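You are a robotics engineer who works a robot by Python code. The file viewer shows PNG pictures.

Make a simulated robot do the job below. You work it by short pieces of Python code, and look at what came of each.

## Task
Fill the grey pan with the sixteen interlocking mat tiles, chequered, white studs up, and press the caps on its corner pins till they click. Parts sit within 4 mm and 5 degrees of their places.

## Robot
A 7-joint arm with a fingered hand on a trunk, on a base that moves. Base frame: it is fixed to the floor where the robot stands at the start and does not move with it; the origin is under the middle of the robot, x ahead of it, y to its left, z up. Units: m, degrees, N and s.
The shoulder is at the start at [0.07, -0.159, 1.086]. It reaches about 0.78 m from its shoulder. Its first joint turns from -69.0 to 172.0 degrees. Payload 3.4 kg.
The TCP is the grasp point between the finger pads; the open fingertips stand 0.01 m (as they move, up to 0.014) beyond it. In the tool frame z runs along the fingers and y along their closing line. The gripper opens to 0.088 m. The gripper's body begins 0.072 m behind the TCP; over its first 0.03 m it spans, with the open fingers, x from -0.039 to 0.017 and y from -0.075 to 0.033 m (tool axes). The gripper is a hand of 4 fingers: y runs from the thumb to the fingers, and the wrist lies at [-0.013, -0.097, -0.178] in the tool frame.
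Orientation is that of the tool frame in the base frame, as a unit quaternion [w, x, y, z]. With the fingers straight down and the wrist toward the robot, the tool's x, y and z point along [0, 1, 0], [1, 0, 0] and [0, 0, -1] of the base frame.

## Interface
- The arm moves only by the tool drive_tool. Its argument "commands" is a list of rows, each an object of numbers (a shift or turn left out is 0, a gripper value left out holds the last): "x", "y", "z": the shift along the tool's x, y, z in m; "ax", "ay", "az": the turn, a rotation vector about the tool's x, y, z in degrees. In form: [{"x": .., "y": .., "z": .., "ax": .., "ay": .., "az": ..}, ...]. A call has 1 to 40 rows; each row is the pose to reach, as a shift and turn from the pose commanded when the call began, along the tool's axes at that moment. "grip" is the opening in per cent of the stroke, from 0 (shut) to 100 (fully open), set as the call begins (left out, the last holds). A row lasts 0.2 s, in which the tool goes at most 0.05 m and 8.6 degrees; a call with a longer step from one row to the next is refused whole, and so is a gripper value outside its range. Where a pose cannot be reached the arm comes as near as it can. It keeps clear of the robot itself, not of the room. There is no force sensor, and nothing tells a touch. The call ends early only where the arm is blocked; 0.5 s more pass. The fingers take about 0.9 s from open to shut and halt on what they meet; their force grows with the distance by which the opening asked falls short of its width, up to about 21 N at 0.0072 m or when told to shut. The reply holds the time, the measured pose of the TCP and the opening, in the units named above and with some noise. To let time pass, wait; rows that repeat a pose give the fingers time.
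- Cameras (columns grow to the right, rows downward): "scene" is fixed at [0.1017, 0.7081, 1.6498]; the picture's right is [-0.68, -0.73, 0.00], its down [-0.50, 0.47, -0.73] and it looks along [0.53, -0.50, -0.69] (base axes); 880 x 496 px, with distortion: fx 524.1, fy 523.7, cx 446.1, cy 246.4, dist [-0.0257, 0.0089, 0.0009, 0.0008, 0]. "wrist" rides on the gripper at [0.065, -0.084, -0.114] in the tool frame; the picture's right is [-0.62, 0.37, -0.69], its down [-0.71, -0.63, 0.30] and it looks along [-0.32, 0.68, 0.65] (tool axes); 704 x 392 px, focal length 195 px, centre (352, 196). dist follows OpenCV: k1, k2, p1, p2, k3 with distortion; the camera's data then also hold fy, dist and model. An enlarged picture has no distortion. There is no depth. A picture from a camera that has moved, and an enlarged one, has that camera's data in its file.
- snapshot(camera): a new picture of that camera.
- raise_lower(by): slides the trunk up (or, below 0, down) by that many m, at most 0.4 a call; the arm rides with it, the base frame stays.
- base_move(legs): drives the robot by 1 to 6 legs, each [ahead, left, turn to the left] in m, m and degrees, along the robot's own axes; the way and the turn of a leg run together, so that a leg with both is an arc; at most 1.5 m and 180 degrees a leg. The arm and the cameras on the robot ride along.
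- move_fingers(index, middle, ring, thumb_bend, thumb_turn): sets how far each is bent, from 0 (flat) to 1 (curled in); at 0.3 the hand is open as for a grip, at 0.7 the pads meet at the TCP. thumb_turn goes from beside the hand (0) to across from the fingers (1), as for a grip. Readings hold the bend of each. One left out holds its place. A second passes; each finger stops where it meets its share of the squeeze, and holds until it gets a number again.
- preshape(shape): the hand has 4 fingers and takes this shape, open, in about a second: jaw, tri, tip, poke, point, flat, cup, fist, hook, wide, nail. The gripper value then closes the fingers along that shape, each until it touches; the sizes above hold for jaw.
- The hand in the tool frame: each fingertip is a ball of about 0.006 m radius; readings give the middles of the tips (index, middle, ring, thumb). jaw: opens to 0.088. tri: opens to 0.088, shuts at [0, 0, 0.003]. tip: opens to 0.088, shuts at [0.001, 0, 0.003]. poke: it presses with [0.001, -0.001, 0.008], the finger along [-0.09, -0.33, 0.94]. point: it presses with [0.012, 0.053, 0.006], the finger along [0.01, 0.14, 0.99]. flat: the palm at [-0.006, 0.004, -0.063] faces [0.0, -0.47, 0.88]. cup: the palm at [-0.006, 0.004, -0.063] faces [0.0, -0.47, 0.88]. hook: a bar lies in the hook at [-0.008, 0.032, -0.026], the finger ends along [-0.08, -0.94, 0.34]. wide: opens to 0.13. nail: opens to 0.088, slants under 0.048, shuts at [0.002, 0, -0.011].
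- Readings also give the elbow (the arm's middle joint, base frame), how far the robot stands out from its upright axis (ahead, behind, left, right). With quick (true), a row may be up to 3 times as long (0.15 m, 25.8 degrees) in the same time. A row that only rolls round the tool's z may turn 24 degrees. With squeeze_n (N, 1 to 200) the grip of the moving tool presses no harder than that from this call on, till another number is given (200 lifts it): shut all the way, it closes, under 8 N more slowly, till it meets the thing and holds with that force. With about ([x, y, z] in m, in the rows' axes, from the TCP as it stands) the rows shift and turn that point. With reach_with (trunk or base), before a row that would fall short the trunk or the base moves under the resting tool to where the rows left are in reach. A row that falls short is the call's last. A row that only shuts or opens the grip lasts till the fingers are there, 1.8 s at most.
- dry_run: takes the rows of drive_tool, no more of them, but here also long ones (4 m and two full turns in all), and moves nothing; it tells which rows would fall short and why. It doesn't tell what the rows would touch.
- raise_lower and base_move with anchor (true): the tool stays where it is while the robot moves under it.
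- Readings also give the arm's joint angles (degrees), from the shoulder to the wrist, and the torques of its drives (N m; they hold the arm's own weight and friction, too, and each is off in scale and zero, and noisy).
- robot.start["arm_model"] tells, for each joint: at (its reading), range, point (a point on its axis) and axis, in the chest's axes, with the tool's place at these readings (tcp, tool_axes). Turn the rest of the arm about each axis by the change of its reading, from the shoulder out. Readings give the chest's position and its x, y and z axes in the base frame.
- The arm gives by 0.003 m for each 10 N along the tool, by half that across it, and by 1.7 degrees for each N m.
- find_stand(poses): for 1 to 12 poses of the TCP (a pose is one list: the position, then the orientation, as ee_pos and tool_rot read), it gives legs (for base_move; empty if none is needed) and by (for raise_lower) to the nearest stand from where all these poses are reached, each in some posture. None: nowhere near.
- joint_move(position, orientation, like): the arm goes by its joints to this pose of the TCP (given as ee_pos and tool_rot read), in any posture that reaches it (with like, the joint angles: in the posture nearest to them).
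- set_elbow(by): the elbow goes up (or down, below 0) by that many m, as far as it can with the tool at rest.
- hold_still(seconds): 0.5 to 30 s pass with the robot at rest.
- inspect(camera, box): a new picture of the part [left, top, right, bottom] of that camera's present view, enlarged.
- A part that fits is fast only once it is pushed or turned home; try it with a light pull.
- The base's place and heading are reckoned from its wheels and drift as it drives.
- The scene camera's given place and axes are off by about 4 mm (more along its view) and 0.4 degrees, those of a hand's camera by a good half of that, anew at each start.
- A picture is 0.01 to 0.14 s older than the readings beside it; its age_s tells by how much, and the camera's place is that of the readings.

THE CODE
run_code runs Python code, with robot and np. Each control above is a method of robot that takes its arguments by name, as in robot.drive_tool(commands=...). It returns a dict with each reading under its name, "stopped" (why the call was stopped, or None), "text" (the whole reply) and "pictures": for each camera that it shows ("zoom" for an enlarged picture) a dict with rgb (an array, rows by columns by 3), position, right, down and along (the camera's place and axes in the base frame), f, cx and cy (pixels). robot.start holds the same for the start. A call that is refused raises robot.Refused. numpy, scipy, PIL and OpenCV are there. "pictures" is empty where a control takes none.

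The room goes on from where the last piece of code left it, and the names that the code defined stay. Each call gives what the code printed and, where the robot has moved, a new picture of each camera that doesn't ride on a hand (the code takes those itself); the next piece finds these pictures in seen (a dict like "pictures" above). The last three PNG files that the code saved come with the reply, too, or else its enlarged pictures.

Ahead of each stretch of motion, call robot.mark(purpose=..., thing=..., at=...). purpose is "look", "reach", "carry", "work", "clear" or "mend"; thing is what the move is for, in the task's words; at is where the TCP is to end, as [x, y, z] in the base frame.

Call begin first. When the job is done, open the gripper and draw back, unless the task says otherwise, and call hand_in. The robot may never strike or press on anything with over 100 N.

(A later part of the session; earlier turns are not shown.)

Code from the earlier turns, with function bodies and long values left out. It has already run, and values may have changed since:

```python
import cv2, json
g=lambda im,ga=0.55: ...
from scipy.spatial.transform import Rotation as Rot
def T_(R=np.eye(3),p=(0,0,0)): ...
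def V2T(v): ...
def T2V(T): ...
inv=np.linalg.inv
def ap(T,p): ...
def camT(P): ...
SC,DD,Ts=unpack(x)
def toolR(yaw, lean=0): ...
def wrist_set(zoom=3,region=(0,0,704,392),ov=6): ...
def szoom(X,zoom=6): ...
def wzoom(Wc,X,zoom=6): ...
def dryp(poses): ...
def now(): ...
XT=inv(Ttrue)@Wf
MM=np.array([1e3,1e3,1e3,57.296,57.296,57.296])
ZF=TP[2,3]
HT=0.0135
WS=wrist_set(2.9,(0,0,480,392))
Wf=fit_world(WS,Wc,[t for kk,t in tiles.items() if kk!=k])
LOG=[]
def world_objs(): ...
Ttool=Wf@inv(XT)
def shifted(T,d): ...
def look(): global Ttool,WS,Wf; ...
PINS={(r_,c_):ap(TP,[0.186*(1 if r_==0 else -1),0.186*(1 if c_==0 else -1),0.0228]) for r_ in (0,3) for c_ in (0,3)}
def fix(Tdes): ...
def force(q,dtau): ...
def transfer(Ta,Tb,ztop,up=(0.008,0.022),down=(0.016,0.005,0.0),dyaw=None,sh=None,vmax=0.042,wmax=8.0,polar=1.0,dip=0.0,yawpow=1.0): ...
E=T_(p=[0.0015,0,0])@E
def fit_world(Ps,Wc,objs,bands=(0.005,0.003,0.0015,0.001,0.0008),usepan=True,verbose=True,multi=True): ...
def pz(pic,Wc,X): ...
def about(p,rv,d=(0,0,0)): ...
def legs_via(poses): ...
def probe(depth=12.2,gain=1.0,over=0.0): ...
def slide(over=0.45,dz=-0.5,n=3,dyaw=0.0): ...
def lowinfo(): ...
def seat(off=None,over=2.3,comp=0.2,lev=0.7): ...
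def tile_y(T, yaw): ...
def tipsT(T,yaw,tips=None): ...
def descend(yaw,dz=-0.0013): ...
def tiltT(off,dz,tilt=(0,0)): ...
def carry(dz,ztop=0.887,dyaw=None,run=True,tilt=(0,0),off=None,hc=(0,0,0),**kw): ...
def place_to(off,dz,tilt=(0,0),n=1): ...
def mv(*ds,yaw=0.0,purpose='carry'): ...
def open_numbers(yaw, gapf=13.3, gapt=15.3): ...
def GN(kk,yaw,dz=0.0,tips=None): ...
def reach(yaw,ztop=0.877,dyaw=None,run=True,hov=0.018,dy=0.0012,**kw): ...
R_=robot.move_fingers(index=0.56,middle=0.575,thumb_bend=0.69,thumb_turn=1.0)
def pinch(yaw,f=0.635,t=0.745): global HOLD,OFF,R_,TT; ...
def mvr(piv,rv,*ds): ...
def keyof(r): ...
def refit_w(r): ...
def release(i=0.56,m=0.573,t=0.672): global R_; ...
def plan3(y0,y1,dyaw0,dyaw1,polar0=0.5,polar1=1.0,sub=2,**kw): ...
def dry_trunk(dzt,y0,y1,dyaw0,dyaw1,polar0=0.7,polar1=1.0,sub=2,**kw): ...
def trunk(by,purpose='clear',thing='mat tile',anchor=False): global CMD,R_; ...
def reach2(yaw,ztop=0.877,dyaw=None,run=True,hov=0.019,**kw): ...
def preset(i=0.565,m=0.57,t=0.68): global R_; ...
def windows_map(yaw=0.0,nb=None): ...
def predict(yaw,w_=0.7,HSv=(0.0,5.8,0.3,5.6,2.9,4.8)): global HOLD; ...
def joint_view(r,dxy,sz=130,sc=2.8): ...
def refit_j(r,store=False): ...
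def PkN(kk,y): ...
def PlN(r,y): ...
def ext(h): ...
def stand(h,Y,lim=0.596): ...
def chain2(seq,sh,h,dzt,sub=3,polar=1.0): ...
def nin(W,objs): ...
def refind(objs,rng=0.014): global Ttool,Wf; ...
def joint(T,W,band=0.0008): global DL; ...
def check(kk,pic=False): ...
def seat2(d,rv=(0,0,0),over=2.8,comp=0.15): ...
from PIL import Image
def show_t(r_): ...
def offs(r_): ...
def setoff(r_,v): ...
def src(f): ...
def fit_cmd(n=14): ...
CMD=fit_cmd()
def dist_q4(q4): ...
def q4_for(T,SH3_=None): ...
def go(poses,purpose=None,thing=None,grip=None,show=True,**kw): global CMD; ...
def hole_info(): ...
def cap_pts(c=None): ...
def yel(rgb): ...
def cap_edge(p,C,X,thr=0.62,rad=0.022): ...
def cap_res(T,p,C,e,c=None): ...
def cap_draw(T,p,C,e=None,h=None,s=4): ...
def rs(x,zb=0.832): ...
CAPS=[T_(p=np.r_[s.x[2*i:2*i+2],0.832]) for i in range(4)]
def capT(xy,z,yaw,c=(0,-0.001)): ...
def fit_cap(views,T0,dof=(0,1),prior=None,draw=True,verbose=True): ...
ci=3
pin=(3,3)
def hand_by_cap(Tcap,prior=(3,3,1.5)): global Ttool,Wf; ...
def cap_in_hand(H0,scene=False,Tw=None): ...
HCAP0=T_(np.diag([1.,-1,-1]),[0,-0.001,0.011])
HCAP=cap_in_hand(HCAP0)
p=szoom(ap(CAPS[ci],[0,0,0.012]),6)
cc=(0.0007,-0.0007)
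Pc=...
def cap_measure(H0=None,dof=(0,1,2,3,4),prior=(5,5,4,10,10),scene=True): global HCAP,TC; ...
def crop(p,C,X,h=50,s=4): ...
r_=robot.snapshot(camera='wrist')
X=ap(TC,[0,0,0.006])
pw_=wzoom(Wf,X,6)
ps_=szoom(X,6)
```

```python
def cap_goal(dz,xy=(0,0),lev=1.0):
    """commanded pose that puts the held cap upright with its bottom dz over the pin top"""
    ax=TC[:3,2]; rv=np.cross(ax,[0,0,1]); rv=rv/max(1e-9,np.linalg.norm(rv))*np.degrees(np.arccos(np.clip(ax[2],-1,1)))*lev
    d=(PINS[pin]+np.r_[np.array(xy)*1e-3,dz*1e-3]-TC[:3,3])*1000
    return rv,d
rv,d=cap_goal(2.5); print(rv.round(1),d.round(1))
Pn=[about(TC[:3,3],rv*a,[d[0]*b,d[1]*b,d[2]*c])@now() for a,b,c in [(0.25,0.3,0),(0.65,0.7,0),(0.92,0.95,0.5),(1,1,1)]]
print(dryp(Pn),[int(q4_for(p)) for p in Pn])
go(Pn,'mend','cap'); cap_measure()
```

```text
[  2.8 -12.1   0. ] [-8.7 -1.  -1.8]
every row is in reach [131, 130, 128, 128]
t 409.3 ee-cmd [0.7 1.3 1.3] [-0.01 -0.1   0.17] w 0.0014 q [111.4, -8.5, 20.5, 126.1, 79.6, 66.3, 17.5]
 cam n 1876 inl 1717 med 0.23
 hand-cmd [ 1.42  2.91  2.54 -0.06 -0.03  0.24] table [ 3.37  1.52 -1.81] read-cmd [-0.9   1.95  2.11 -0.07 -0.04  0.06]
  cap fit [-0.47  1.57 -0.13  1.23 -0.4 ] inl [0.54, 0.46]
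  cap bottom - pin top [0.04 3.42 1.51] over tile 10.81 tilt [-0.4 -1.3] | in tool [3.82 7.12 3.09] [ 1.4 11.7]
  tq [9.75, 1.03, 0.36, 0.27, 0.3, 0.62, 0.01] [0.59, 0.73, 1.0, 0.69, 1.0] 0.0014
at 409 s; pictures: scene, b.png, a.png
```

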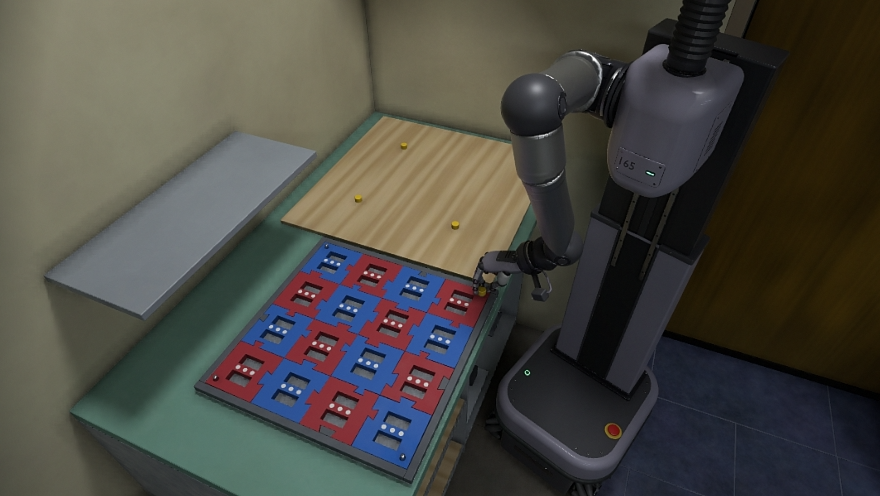

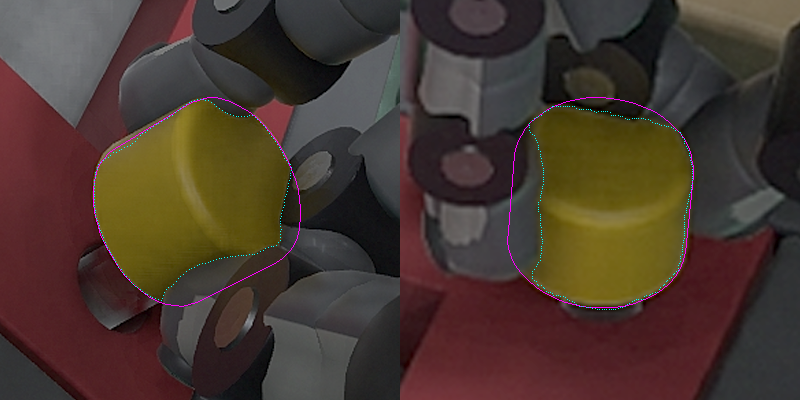

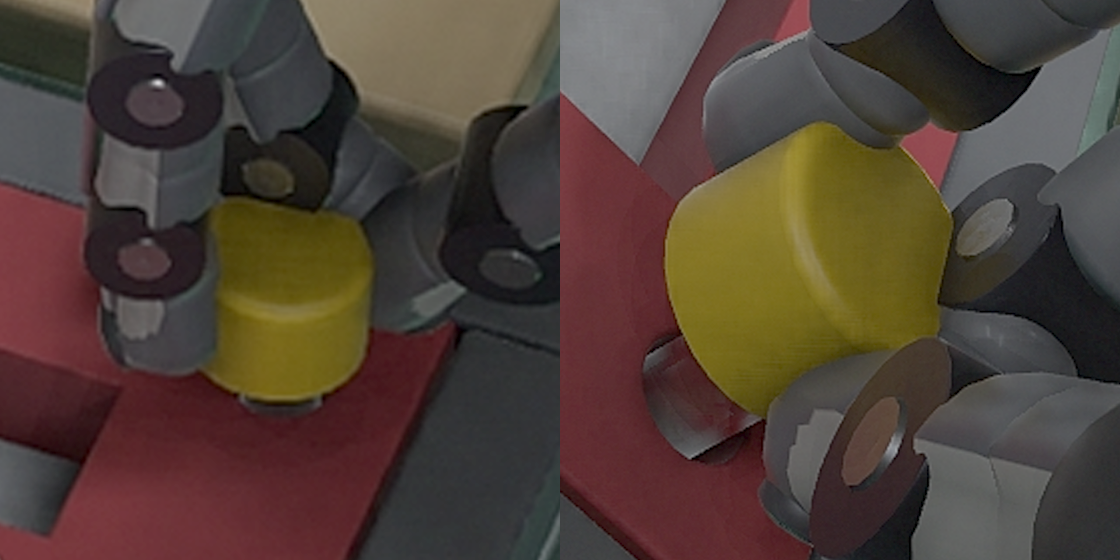

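```python
go([shifted(now(),np.array(d)*1e-3) for d in [(0,-2.6,0),(0.1,-3.7,-0.6)]],'mend','cap'); cap_measure()
```

```text
t 410.3 ee-cmd [-0.5  1.1  0.8] [-0.01 -0.1   0.17] w 0.0009 q [111.3, -8.6, 20.4, 126.6, 79.2, 66.3, 18.3]
 cam n 1860 inl 1683 med 0.21
 hand-cmd [ 1.94  3.62  2.35 -0.09 -0.04  0.26] table [ 4.02  2.03 -1.44] read-cmd [-0.22  3.45  0.94 -0.02 -0.02  0.08]
  cap fit [-0.58  0.01 -0.05 -4.37 -4.46] inl [0.49, 0.56]
  cap bottom - pin top [ 0.68 -0.23  1.26] over tile 10.56 tilt [-4.8  3. ] | in tool [3.83 6.54 3.02] [5.8 7.3]
  tq [9.14, 0.63, 0.34, 0.32, 0.32, 0.61, 0.0] [0.59, 0.73, 1.0, 0.69, 1.0] 0.0009
at 410 s; pictures: scene, b.png, a.png
```

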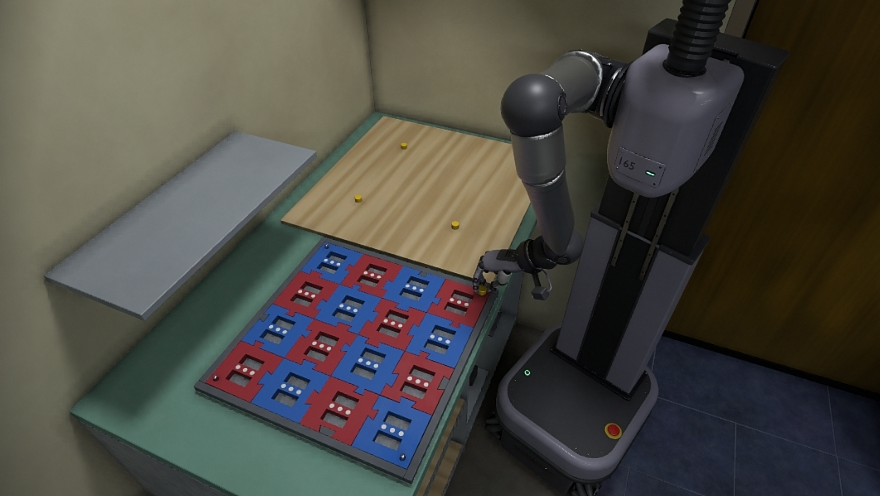

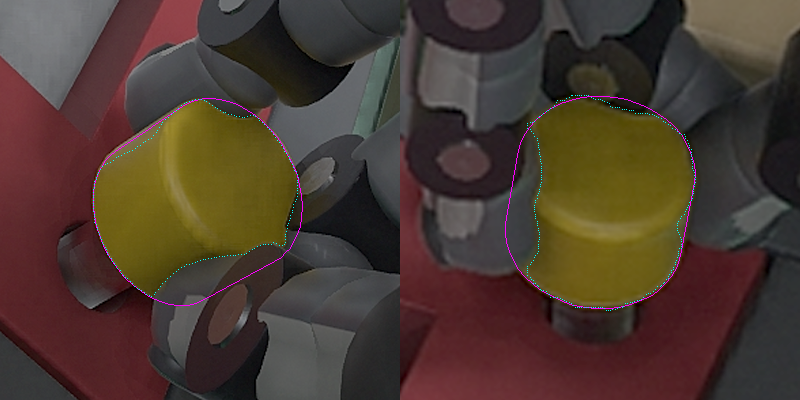

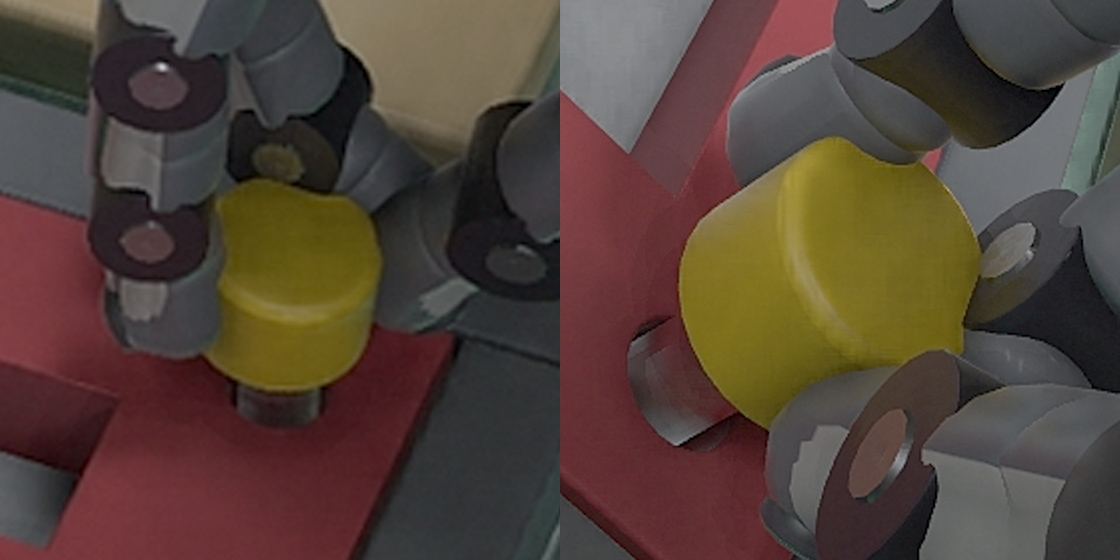

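```python
rv,d=cap_goal(0)
go([about(TC[:3,3],rv*a,dd)@now() for a,dd in [(0.9,(-0.7,0.3,-1.0)),(1.25,(-1.0,0.5,-3.5)),(1.3,(-1.0,0.5,-7.0))]],'work','cap'); cap_measure()
```

```text
t 411.7 ee-cmd [ 0.2  0.7 -0.5] [-0.1   0.13  0.09] w 0.0002 q [112.3, -5.2, 18.6, 130.3, 70.0, 62.2, 25.4]
 cam n 2087 inl 1918 med 0.23
 hand-cmd [ 1.58  3.51  0.1  -0.18  0.12  0.23] table [3.51 1.52 0.43] read-cmd [-1.12  2.28 -0.42 -0.11  0.16 -0.04]
  cap fit [ 0.08  0.27 -0.21 -0.72 -1.35] inl [0.59, 0.53]
  cap bottom - pin top [-0.42 -0.12 -3.77] over tile 5.53 tilt [ 0.  -0.3] | in tool [4.07 6.6  3.27] [6.5 5.9]
  tq [8.77, 0.04, 0.48, 0.72, 0.26, 0.52, 0.04] [0.58, 0.73, 1.0, 0.71, 1.0] 0.0002
at 412 s; pictures: scene, b.png, a.png
```

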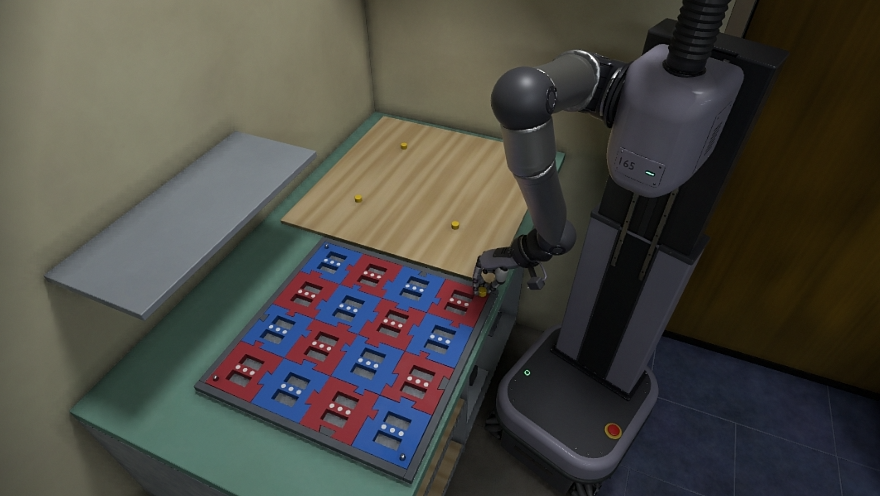

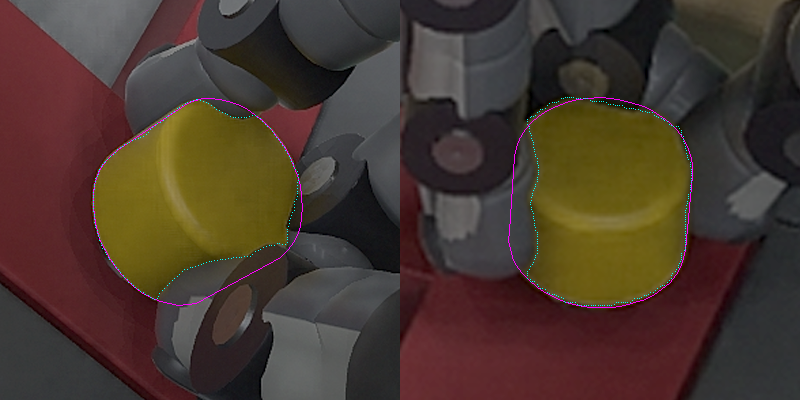

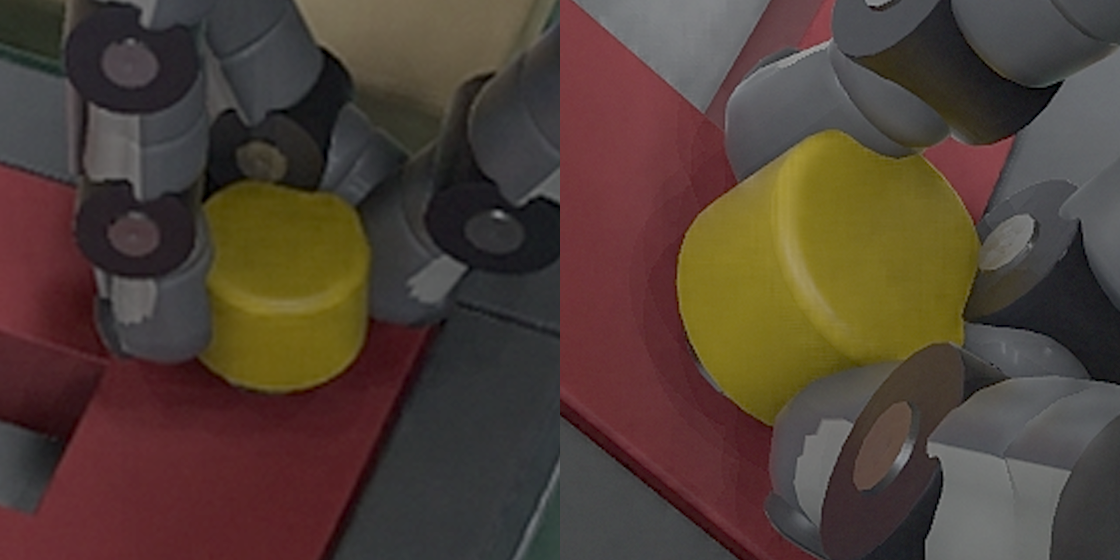

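```python
tq0=np.array(R_['joint torques'])
go([shifted(now(),[0,0,-z]) for z in (0.003,0.0055,0.007)],'work','cap'); cap_measure()
print(force(R_['joint angles'],np.array(R_['joint torques'])-tq0), (np.array(R_['fingertips'])*1000).round(1).tolist())
```

```text
t 412.8 ee-cmd [ 0.8  0.3 -3.4] [-0.4   0.33  0.14] w 0.0002 q [111.2, -5.5, 18.3, 129.4, 69.7, 62.3, 25.8]
 cam n 2036 inl 1874 med 0.23
 hand-cmd [ 1.89  3.12 -2.52 -0.36  0.28  0.29] table [2.85 1.53 3.03] read-cmd [-0.38  1.28 -2.92 -0.34  0.27  0.07]
  cap fit [ 0.65  0.46  0.41 -0.   -0.85] inl [0.59, 0.29]
  cap bottom - pin top [-0.3   0.37 -7.74] over tile 1.56 tilt [-1.  -0.5] | in tool [4.59 7.28 3.  ] [6.5 5.1]
  tq [6.59, 0.78, 1.07, 0.74, -0.1, -0.82, -0.2] [0.59, 0.73, 1.0, 0.71, 1.0] 0.0002
(array([ 1.2,  2. , -9.5]), array([ 0.46,  0.85, -0.16,  0.15, -0.05, -0.05, -0.11])) [[12.1, 14.1, 5.1], [-8.3, -0.3, 1.1], [-21.1, -4.1, -55.0], [-3.0, -2.9, 0.9]]
at 413 s; pictures: scene, b.png, a.png
```

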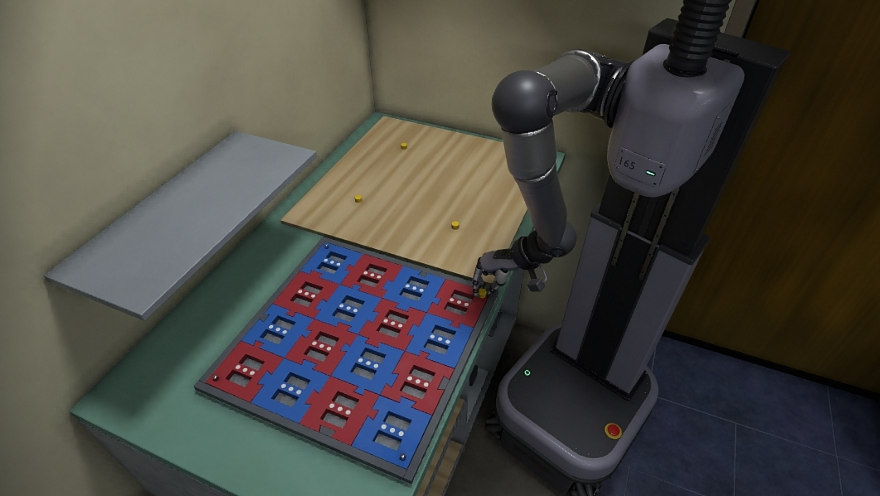

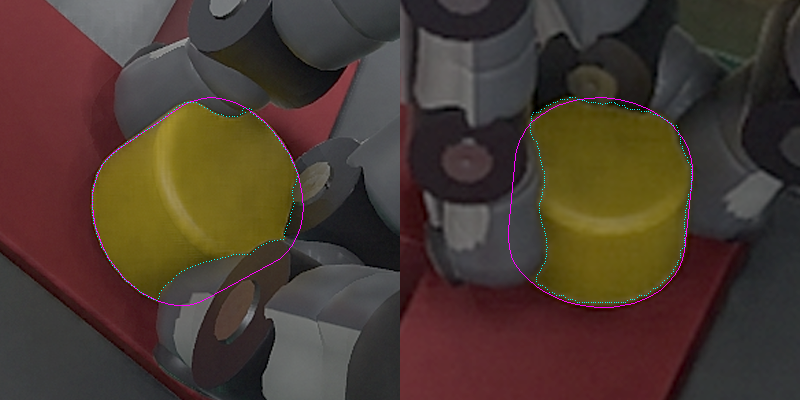

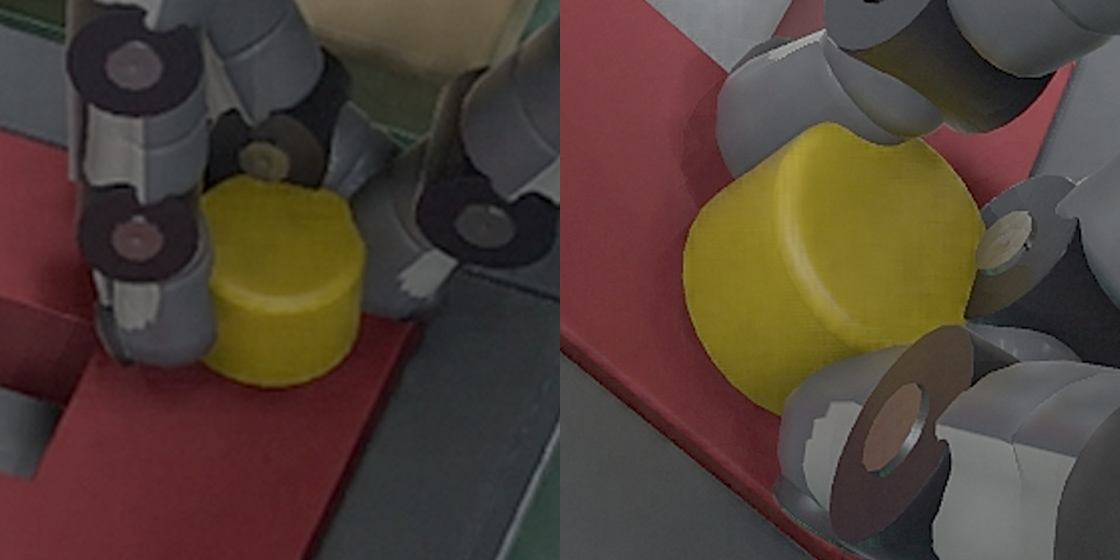

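```python
go([shifted(now(),[0,0,-z]) for z in (0.002,0.004)],'work','cap'); cap_measure()
print(force(R_['joint angles'],np.array(R_['joint torques'])-tq0), (np.array(R_['fingertips'])*1000).round(1).tolist())
```

```text
t 413.6 ee-cmd [ 1.2  0.5 -7.2] [-0.4   0.32  0.24] w 0.0002 q [111.1, -5.6, 18.3, 129.2, 69.7, 62.4, 25.9]
 cam n 801 inl 685 med 0.21
 hand-cmd [ 2.42 -8.79 -7.3  -0.51  0.42  0.32] table [-9.48  1.7   6.61] read-cmd [-0.02  1.47 -6.63 -0.43  0.4   0.09]
  cap fit [ 9.67 -3.35 -8.63 -0.12  2.88] inl [0.39, 0.11]
  cap bottom - pin top [ -3.25  -2.81 -16.75] over tile -7.45 tilt [ 1.7 -0.5] | in tool [ 0.27 16.02 12.17] [6.6 7.9]
  tq [3.63, 0.45, 1.43, 0.55, -0.32, -1.81, -0.3] [0.59, 0.73, 1.0, 0.71, 1.0] 0.0002
(array([  2.3,   2.8, -18.9]), array([-0.08,  0.5 ,  0.02,  0.13, -0.07,  0.03, -0.1 ])) [[12.7, 13.3, 5.0], [-8.3, -0.3, 1.1], [-21.1, -4.1, -55.0], [-2.7, -2.8, 1.4]]
at 414 s; pictures: scene, b.png, a.png
```

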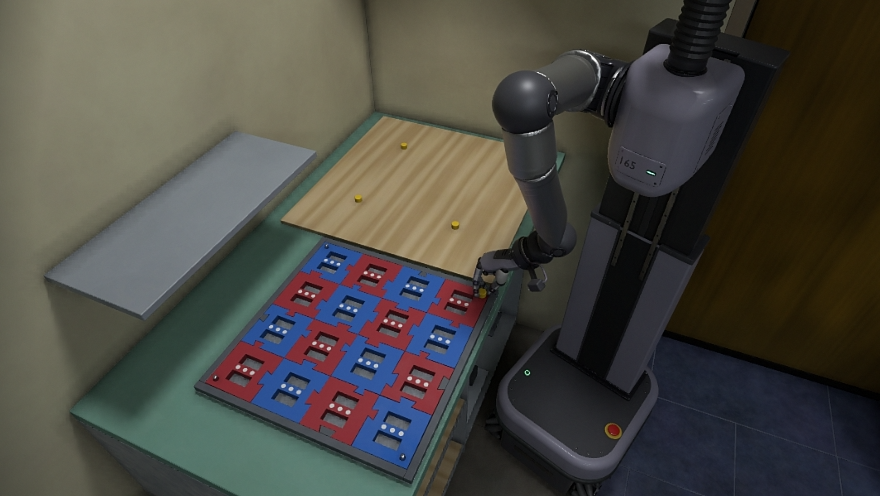

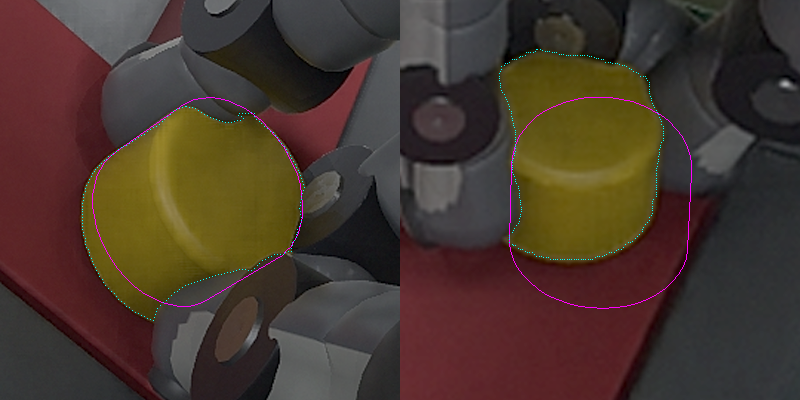

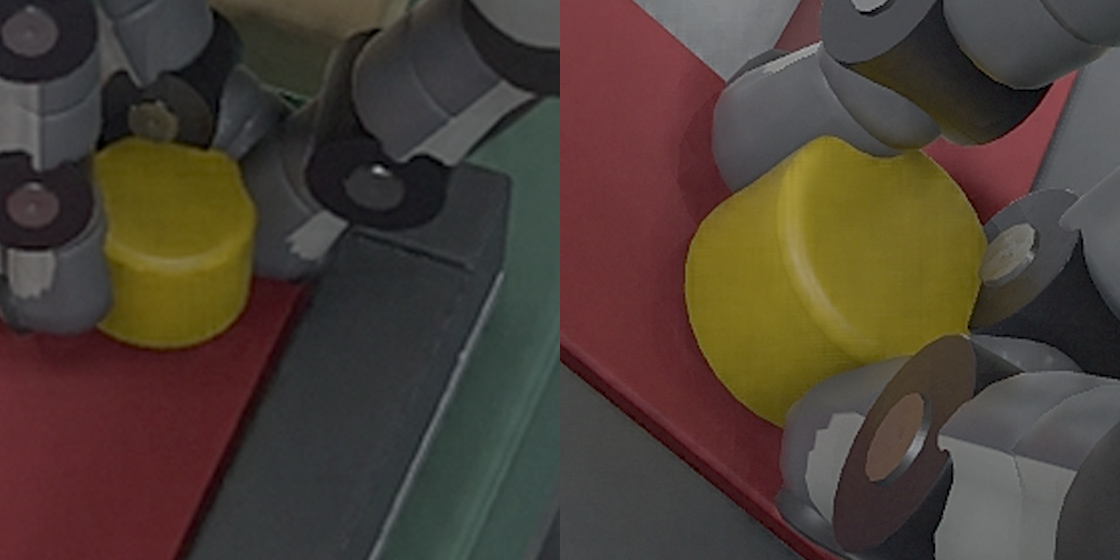

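```python
LOG.pop()
def look2(W0_=None,bands=(0.003,0.002,0.0015,0.001,0.0008)):
    global WS,Wf,Ttool
    WS=wrist_set(2.9,(0,0,480,392)); Cn=camT(WS[0])
    if W0_ is None:
        L=LOG[-1]; W0_=L['W']@inv(L['C'])@Cn
    Wf=fit_world(WS,W0_,world_objs(),bands=bands); Ttool=Wf@inv(XT)
    print(' hand-cmd table',((Ttool[:3,3]-now()[:3,3])*1000).round(2),(T2V(inv(now())@Ttool)*MM)[3:].round(2))
    LOG.append(dict(cmd=CMD.copy(),E=E.copy(),C=Cn,W=Wf,r={a:b for a,b in R_.items() if a!='pictures'}))
def cap_on_pin(z0=1.0,wrist=True,free=False,pn=None):
    global TC
    pn=pn or pin
    T0=T_(p=np.r_[PINS[pn][:2],ZF+HT+z0*1e-3]); X=ap(T0,[0,0,0.006])
    ps_=szoom(X,6); V_=[(ps_,SC)]
    if wrist: pw_=wzoom(Wf,X,6); V_=[(pw_,Wf)]+V_
    for v in V_:
        T=fit_cap([v],T0,dof=(2,),draw=False,verbose=False); print('  single view gap',round((T[2,3]-ZF-HT)*1000,2))
    TC=fit_cap(V_,T0,dof=(0,1,2,3,4) if free else (0,1,2),prior=(0.7,0.7,4,4,4) if free else (0.7,0.7,4))
    print('  cap-pin',((TC[:2,3]-PINS[pn][:2])*1000).round(2),'over tile',round((TC[2,3]-ZF-HT)*1000,2),'tilt',np.degrees(TC[:2,2]).round(1))
    ims=[g(crop(ps_,SC,X,h=80,s=3.5),0.7)]+([g(crop(pw_,Wf,X,h=140,s=2),0.6)] if wrist else [])
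    Image.fromarray(np.hstack(ims)).save('a.png')
look2(); cap_on_pin()
```

```text
cam n 2263 inl 2085 med 0.22
 hand-cmd table [2.65 1.66 6.89] [-0.43  0.42  0.31]
  single view gap 0.93
  single view gap 1.43
  cap fit [-0.43  0.29  0.56] inl [0.57, 0.35]
  cap-pin [-0.43  0.29] over tile 1.56 tilt [0. 0.]
at 414 s; pictures: b.png, a.png
```

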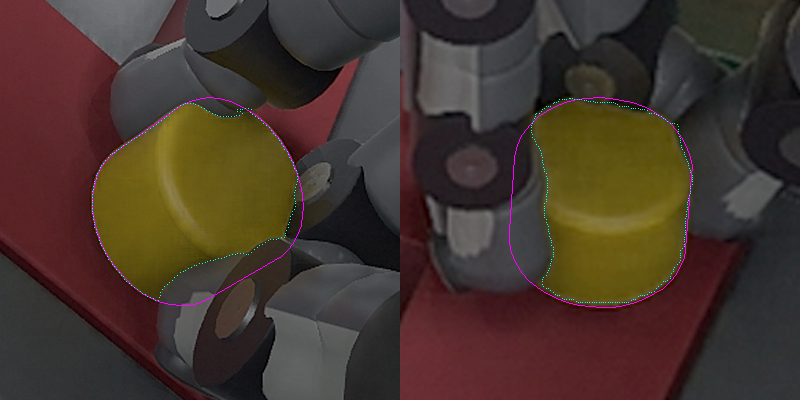

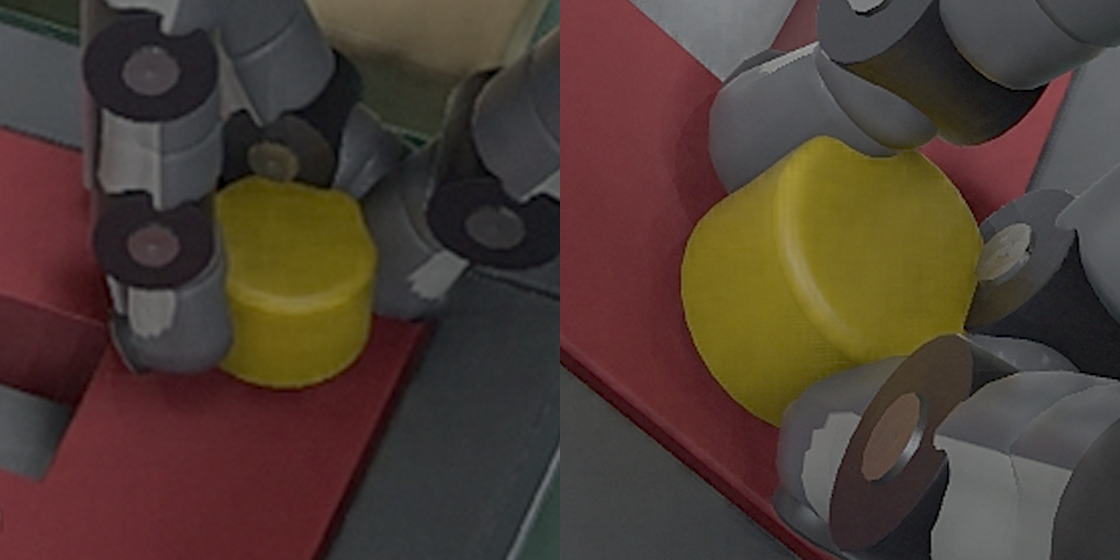

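```python
go([shifted(now(),[0,0,z]) for z in (0.005,0.009,0.0108)],'work','cap'); look2(); cap_on_pin()
print(R_['joint torques'],force(R_['joint angles'],np.array(R_['joint torques'])-tq0), (np.array(R_['fingertips'])*1000).round(1).tolist())
```

```text
t 414.8 ee-cmd [-1.   0.3 -0.1] [-0.24 -0.05  0.13] w 0.0002 q [112.2, -5.3, 18.7, 130.2, 70.2, 62.3, 25.3]
 cam n 2292 inl 2092 med 0.21
 hand-cmd table [2.74 1.03 0.39] [-0.17  0.06  0.21]
  single view gap 3.74
  single view gap 3.89
  cap fit [-1.    0.87  4.14] inl [0.34, 0.45]
  cap-pin [-1.    0.87] over tile 5.14 tilt [0. 0.]
[9.9, 0.63, 1.24, 0.12, -0.1, 0.45, 0.03] (array([-1.8,  1.6,  0.9]), array([ 0.47,  0.8 , -0.07,  0.04, -0.  , -0.06, -0.05])) [[12.6, 15.1, 6.1], [-7.0, -2.6, 1.3], [-21.1, -4.1, -55.0], [-1.9, -4.2, 1.3]]
at 415 s; pictures: scene, b.png, a.png
```

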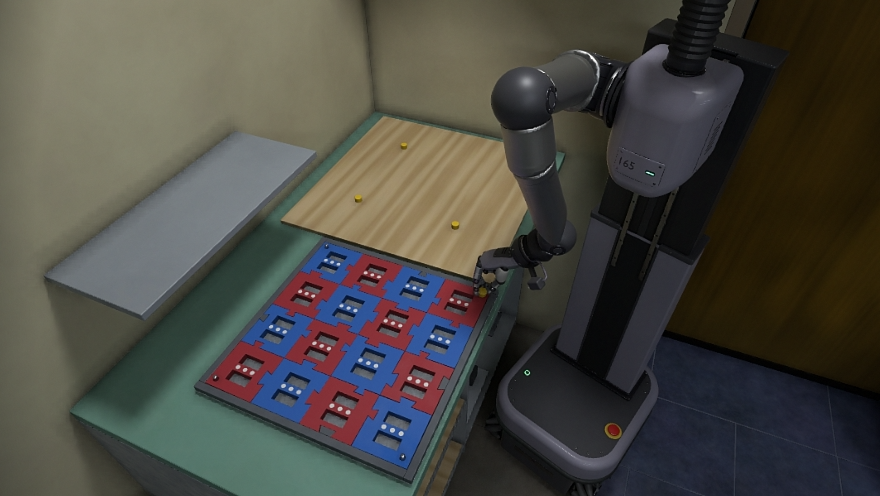

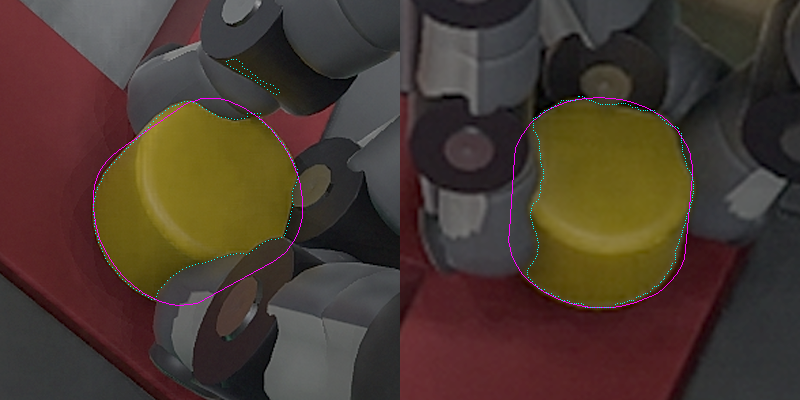

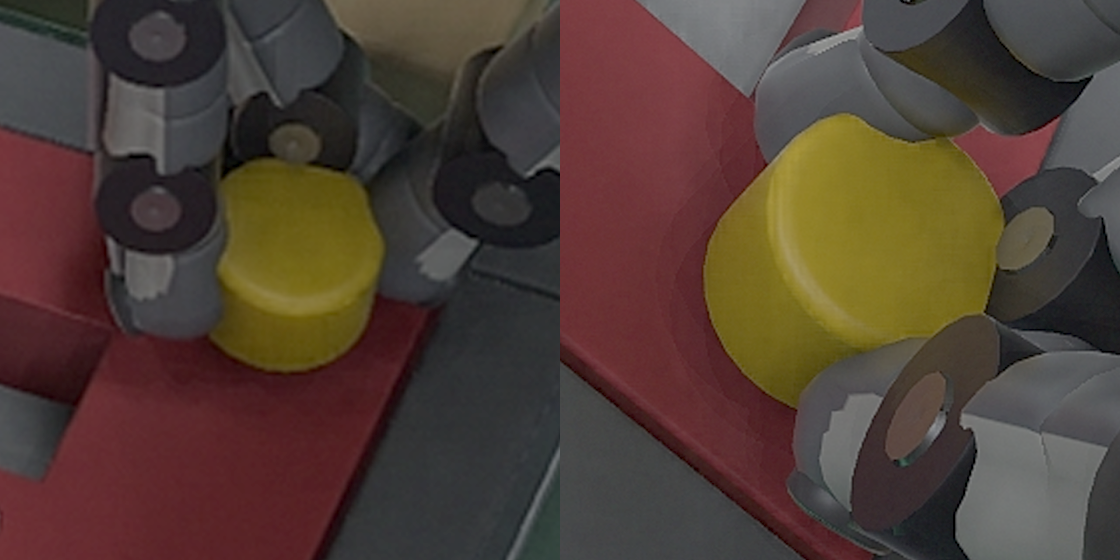

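```python
for L in LOG[-5:]:
    Tt_=L['W']@inv(XT); tp_=ap(Tt_,np.array(L['r']['fingertips'])[[0,1,3]])
    print(L['r']['t'],((tp_[:,2]-ZF-HT)*1000).round(1),'tcp',((Tt_[:3,3]-np.r_[PINS[pin][:2],ZF+HT])*1000).round(2),L['r']['joint torques'])
cap_on_pin(z0=4.0,free=True)
```

```text
410.3 [16.9 16.4 15.5] tcp [-6.86 -3.81 17.91] [9.14, 0.63, 0.34, 0.32, 0.32, 0.61, 0.0]
411.7 [11.6 11.5 11.4] tcp [-7.35 -4.45 13.59] [8.77, 0.04, 0.48, 0.72, 0.26, 0.52, 0.04]
412.8 [7.1 7.1 7.6] tcp [-8.01 -4.44  9.19] [6.59, 0.78, 1.07, 0.74, -0.1, -0.82, -0.2]
413.6 [7.1 6.9 7. ] tcp [-8.22 -4.31  9.05] [3.63, 0.45, 1.43, 0.55, -0.32, -1.81, -0.3]
414.8 [10.4 11.  11.4] tcp [-8.12 -4.95 13.35] [9.9, 0.63, 1.24, 0.12, -0.1, 0.45, 0.03]
  single view gap 3.72
  single view gap 3.76
  cap fit [-1.    0.81  0.95 -6.9  -5.3 ] inl [0.47, 0.5]
  cap-pin [-0.44  0.09] over tile 5.02 tilt [-5.3  6.9]
at 415 s; pictures: b.png, a.png
```

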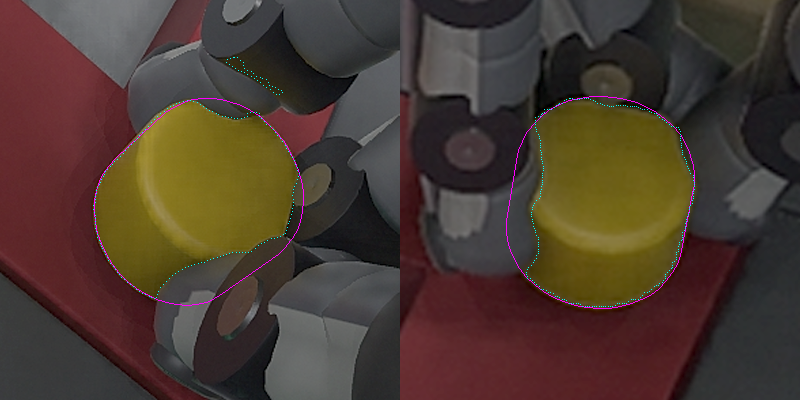

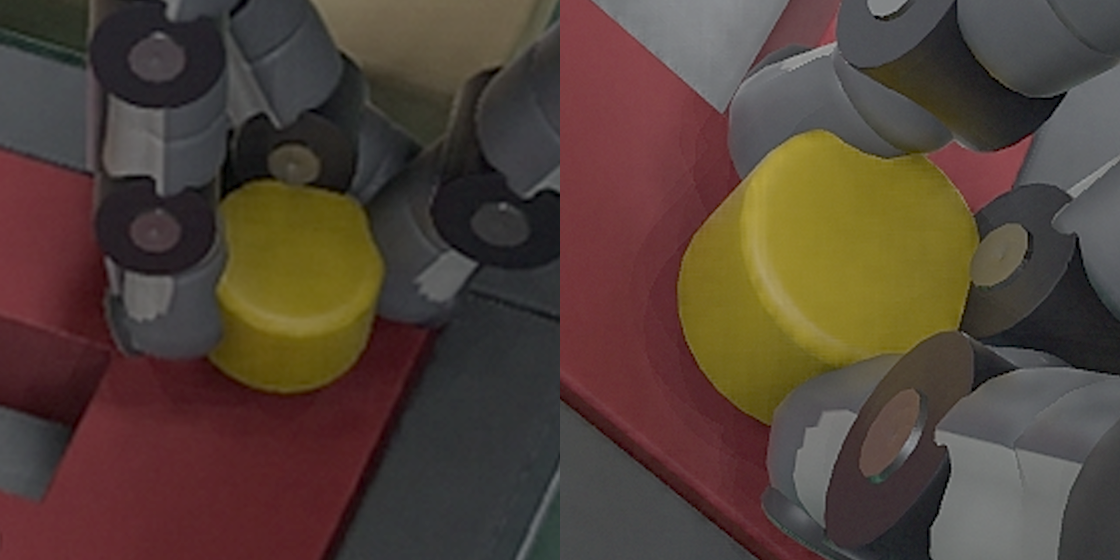

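```python
go([shifted(now(),[0,0,-z]) for z in (0.0025,0.004)],'work','cap',show=False)
T0_=now()
# finger of the poke shape upright
def pokeR(yaw,f=0.85):
    fd=np.array([-0.09,-0.33,0.94]); fd/=np.linalg.norm(fd); ax=np.cross(fd,[0,0,1]); an=np.arccos(fd[2])
    return toolR(yaw)@Rot.from_rotvec(ax/np.linalg.norm(ax)*an*f).as_matrix()
TIP=np.array([0.001,-0.001,0.008])
def pokeT(pn,dz,yaw,f=0.85):
    Rm=pokeR(yaw,f); return T_(Rm,np.r_[PINS[pn][:2],ZF+HT+0.012+dz]-Rm@TIP)
Tp_=fix(pokeT(pin,0.016,0)); Tp_=shifted(Tp_,[0,0,-0.001])
v=T2V(inv(T0_)@Tp_); print((v*MM).round(1))
Ta_=shifted(T0_,[0,0,0.014]); v=T2V(inv(Ta_)@Tp_)
Pn=[T0_,shifted(T0_,[0,0.001,0.002]),shifted(T0_,[0,0.002,0.009])]+[Ta_@V2T(v*s_) for s_ in (0.35,0.8,1)]
print(dryp(Pn),[int(q4_for(p)) for p in Pn],np.round([p[:3,3] for p in Pn],4))
go(Pn,'clear','cap',grip=42,squeeze_n=200)
look2(); cap_on_pin(free=True)
```

```text
[  5.9   9.  -20.1 -10.4  -2.1  -1.5]
every row is in reach [131, 131, 132, 131, 129, 128] [[ 0.5868 -0.0968  0.847 ]
 [ 0.5868 -0.0958  0.849 ]
 [ 0.5868 -0.0948  0.856 ]
 [ 0.5892 -0.0956  0.8636]
 [ 0.5923 -0.094   0.867 ]
 [ 0.5937 -0.0934  0.8685]]
t 418.6 ee-cmd [-0.1 -0.5 -1. ] [-0.23 -0.12  0.1 ] w 0.0373 q [111.0, -9.3, 21.2, 126.8, 80.0, 71.3, 19.7]
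 cam n 2035 inl 1873 med 0.21
 hand-cmd table [ 1.79  1.31 -0.56] [-0.18 -0.04  0.23]
  single view gap 1.25
  single view gap 1.56
  cap fit [0.09 0.1  0.39 0.78 0.62] inl [0.81, 0.9]
  cap-pin [0.02 0.18] over tile 1.39 tilt [ 0.6 -0.8]
at 419 s; pictures: scene, b.png, a.png
```

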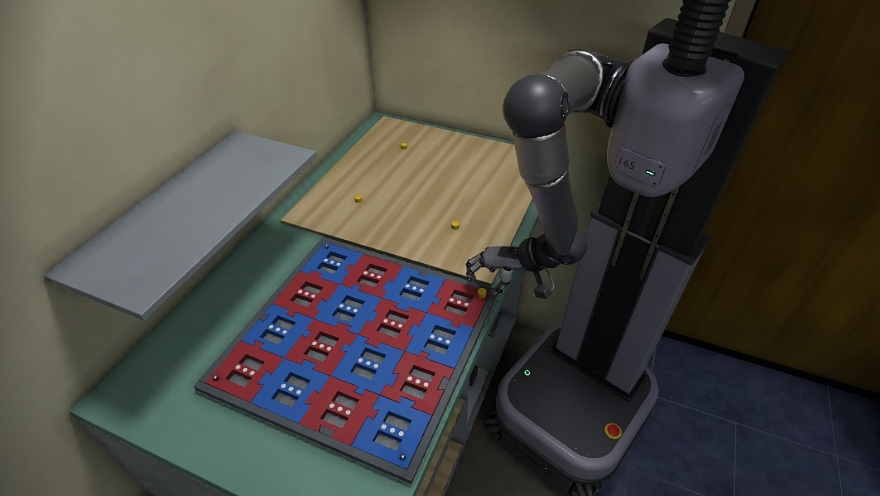

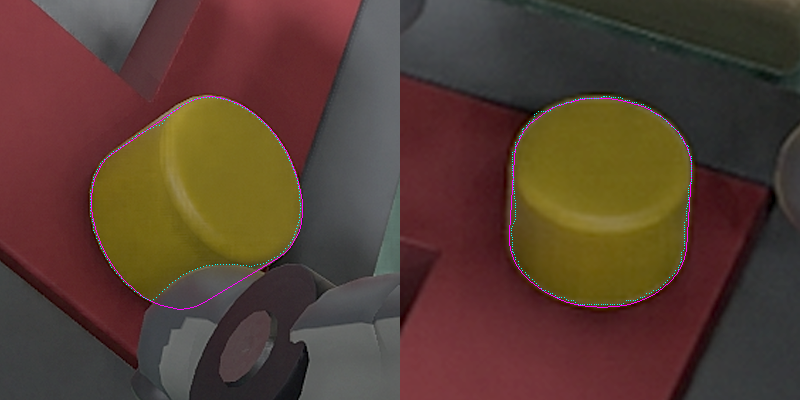

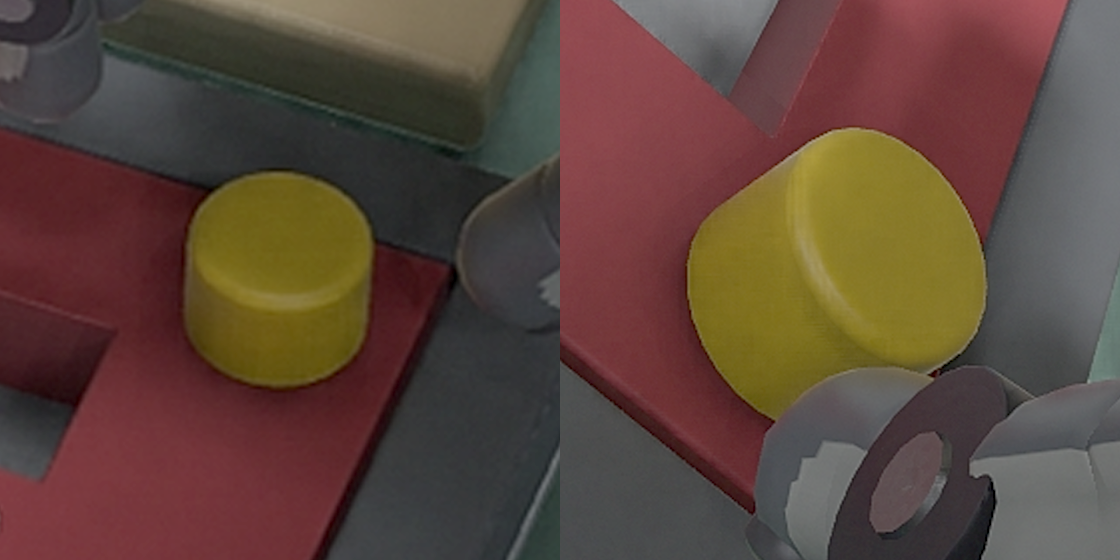

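```python
def shape(s_,purpose='reach'):
    global R_
    robot.mark(purpose=purpose,thing='cap',at=[float(v) for v in CMD[:3,3]])
    R_=robot.preshape(shape=s_); print(R_['shape'],R_['bend'],R_['grip_width'],(np.array(R_['fingertips'])*1000).round(1).tolist())
shape('poke'); look2()
def tip_info():
    tp_=ap(Ttool,np.array(R_['fingertips'])); print('  tips - cap top',((tp_-np.r_[PINS[pin][:2],ZF+HT+0.012])*1000).round(1).tolist(),'TIP',((ap(Ttool,TIP)-np.r_[PINS[pin][:2],ZF+HT+0.012])*1000).round(1),R_['bend'])
tip_info()
X=np.r_[PINS[pin][:2],0.862]
Image.fromarray(np.hstack([g(crop(szoom(X,6),SC,X,h=200,s=1.5),0.6),g(crop(wzoom(Wf,X,5),Wf,X,h=190,s=600/380),0.6)])).save('a.png')
```

```text
poke [0.66, 0.9, 0.91, 1.0, 0.94] 0.0 [[0.4, 5.7, 4.4], [-7.4, -2.7, -35.7], [-20.2, -5.7, -40.0], [9.4, 1.6, -32.7]]
 cam n 2070 inl 1907 med 0.22
 hand-cmd table [ 1.66  1.53 -0.55] [-0.24  0.03  0.21]
  tips - cap top [[4.4, -0.4, 15.3], [-14.9, -11.2, 50.7], [-18.9, -24.2, 52.9], [-10.2, 5.8, 50.3]] TIP [-1.   0.6 10. ] [0.66, 0.9, 0.91, 1.0, 0.94]
at 420 s; pictures: scene, a.png
```

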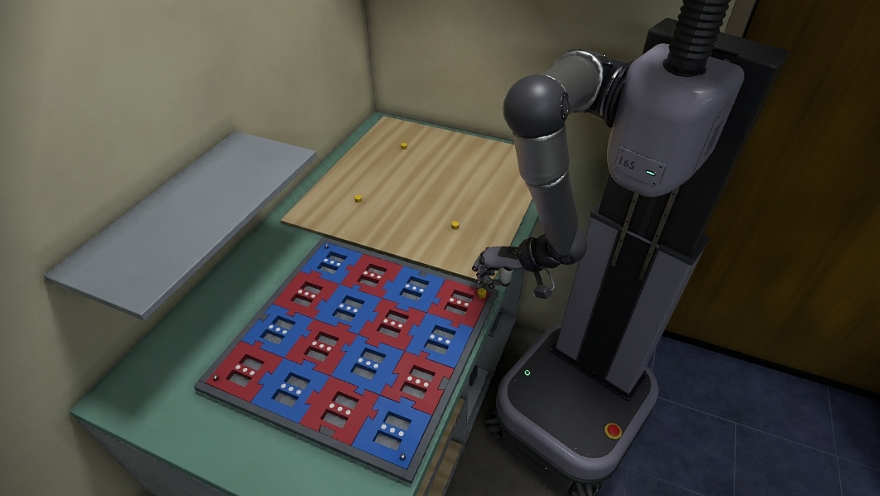

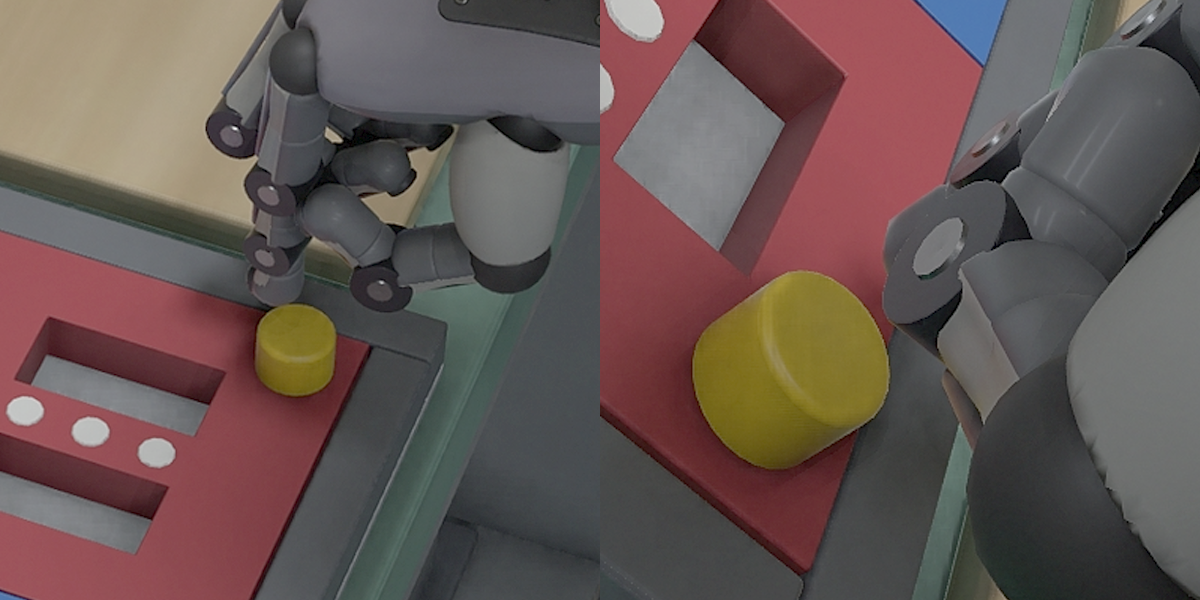

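```python
tq0=np.array(R_['joint torques'])
go([shifted(now(),np.array(d)*1e-3) for d in [(-3.5,0.3,-2),(-4.4,0.4,-6),(-4.4,0.4,-9),(-4.0,0.4,-12),(-3.6,0.4,-15)]],'work','cap')
look2(); tip_info(); cap_on_pin(z0=0.5)
print(R_['joint torques'],force(R_['joint angles'],np.array(R_['joint torques'])-tq0))
```

```text
t 421.7 ee-cmd [ 0.4  2.2 -5.5] [-0.56  0.22  0.2 ] w 0.0 q [107.3, -6.9, 22.4, 124.6, 78.2, 75.1, 19.5]
 cam n 2009 inl 1822 med 0.23
 hand-cmd table [1.91 1.74 4.05] [-0.62  0.17  0.29]
  tips - cap top [[-3.9, 2.6, 4.2], [-19.1, -11.8, 43.2], [-24.7, -25.3, 47.5], [-17.5, 1.8, 39.2]] TIP [-4.3  1.2 -0.3] [0.7, 0.93, 0.95, 1.0, 1.0]
  single view gap 0.15
  single view gap 0.48
  cap fit [ 0.03  0.   -0.28] inl [0.61, 0.49]
  cap-pin [0.03 0.  ] over tile 0.22 tilt [0. 0.]
[6.15, 0.11, 1.45, -0.51, -0.25, -0.84, -0.15] (array([ -0.5,   3.7, -10.2]), array([-0.84, -0.43,  0.32, -0.38,  0.06,  0.1 , -0.05]))
at 422 s; pictures: scene, b.png, a.png
```

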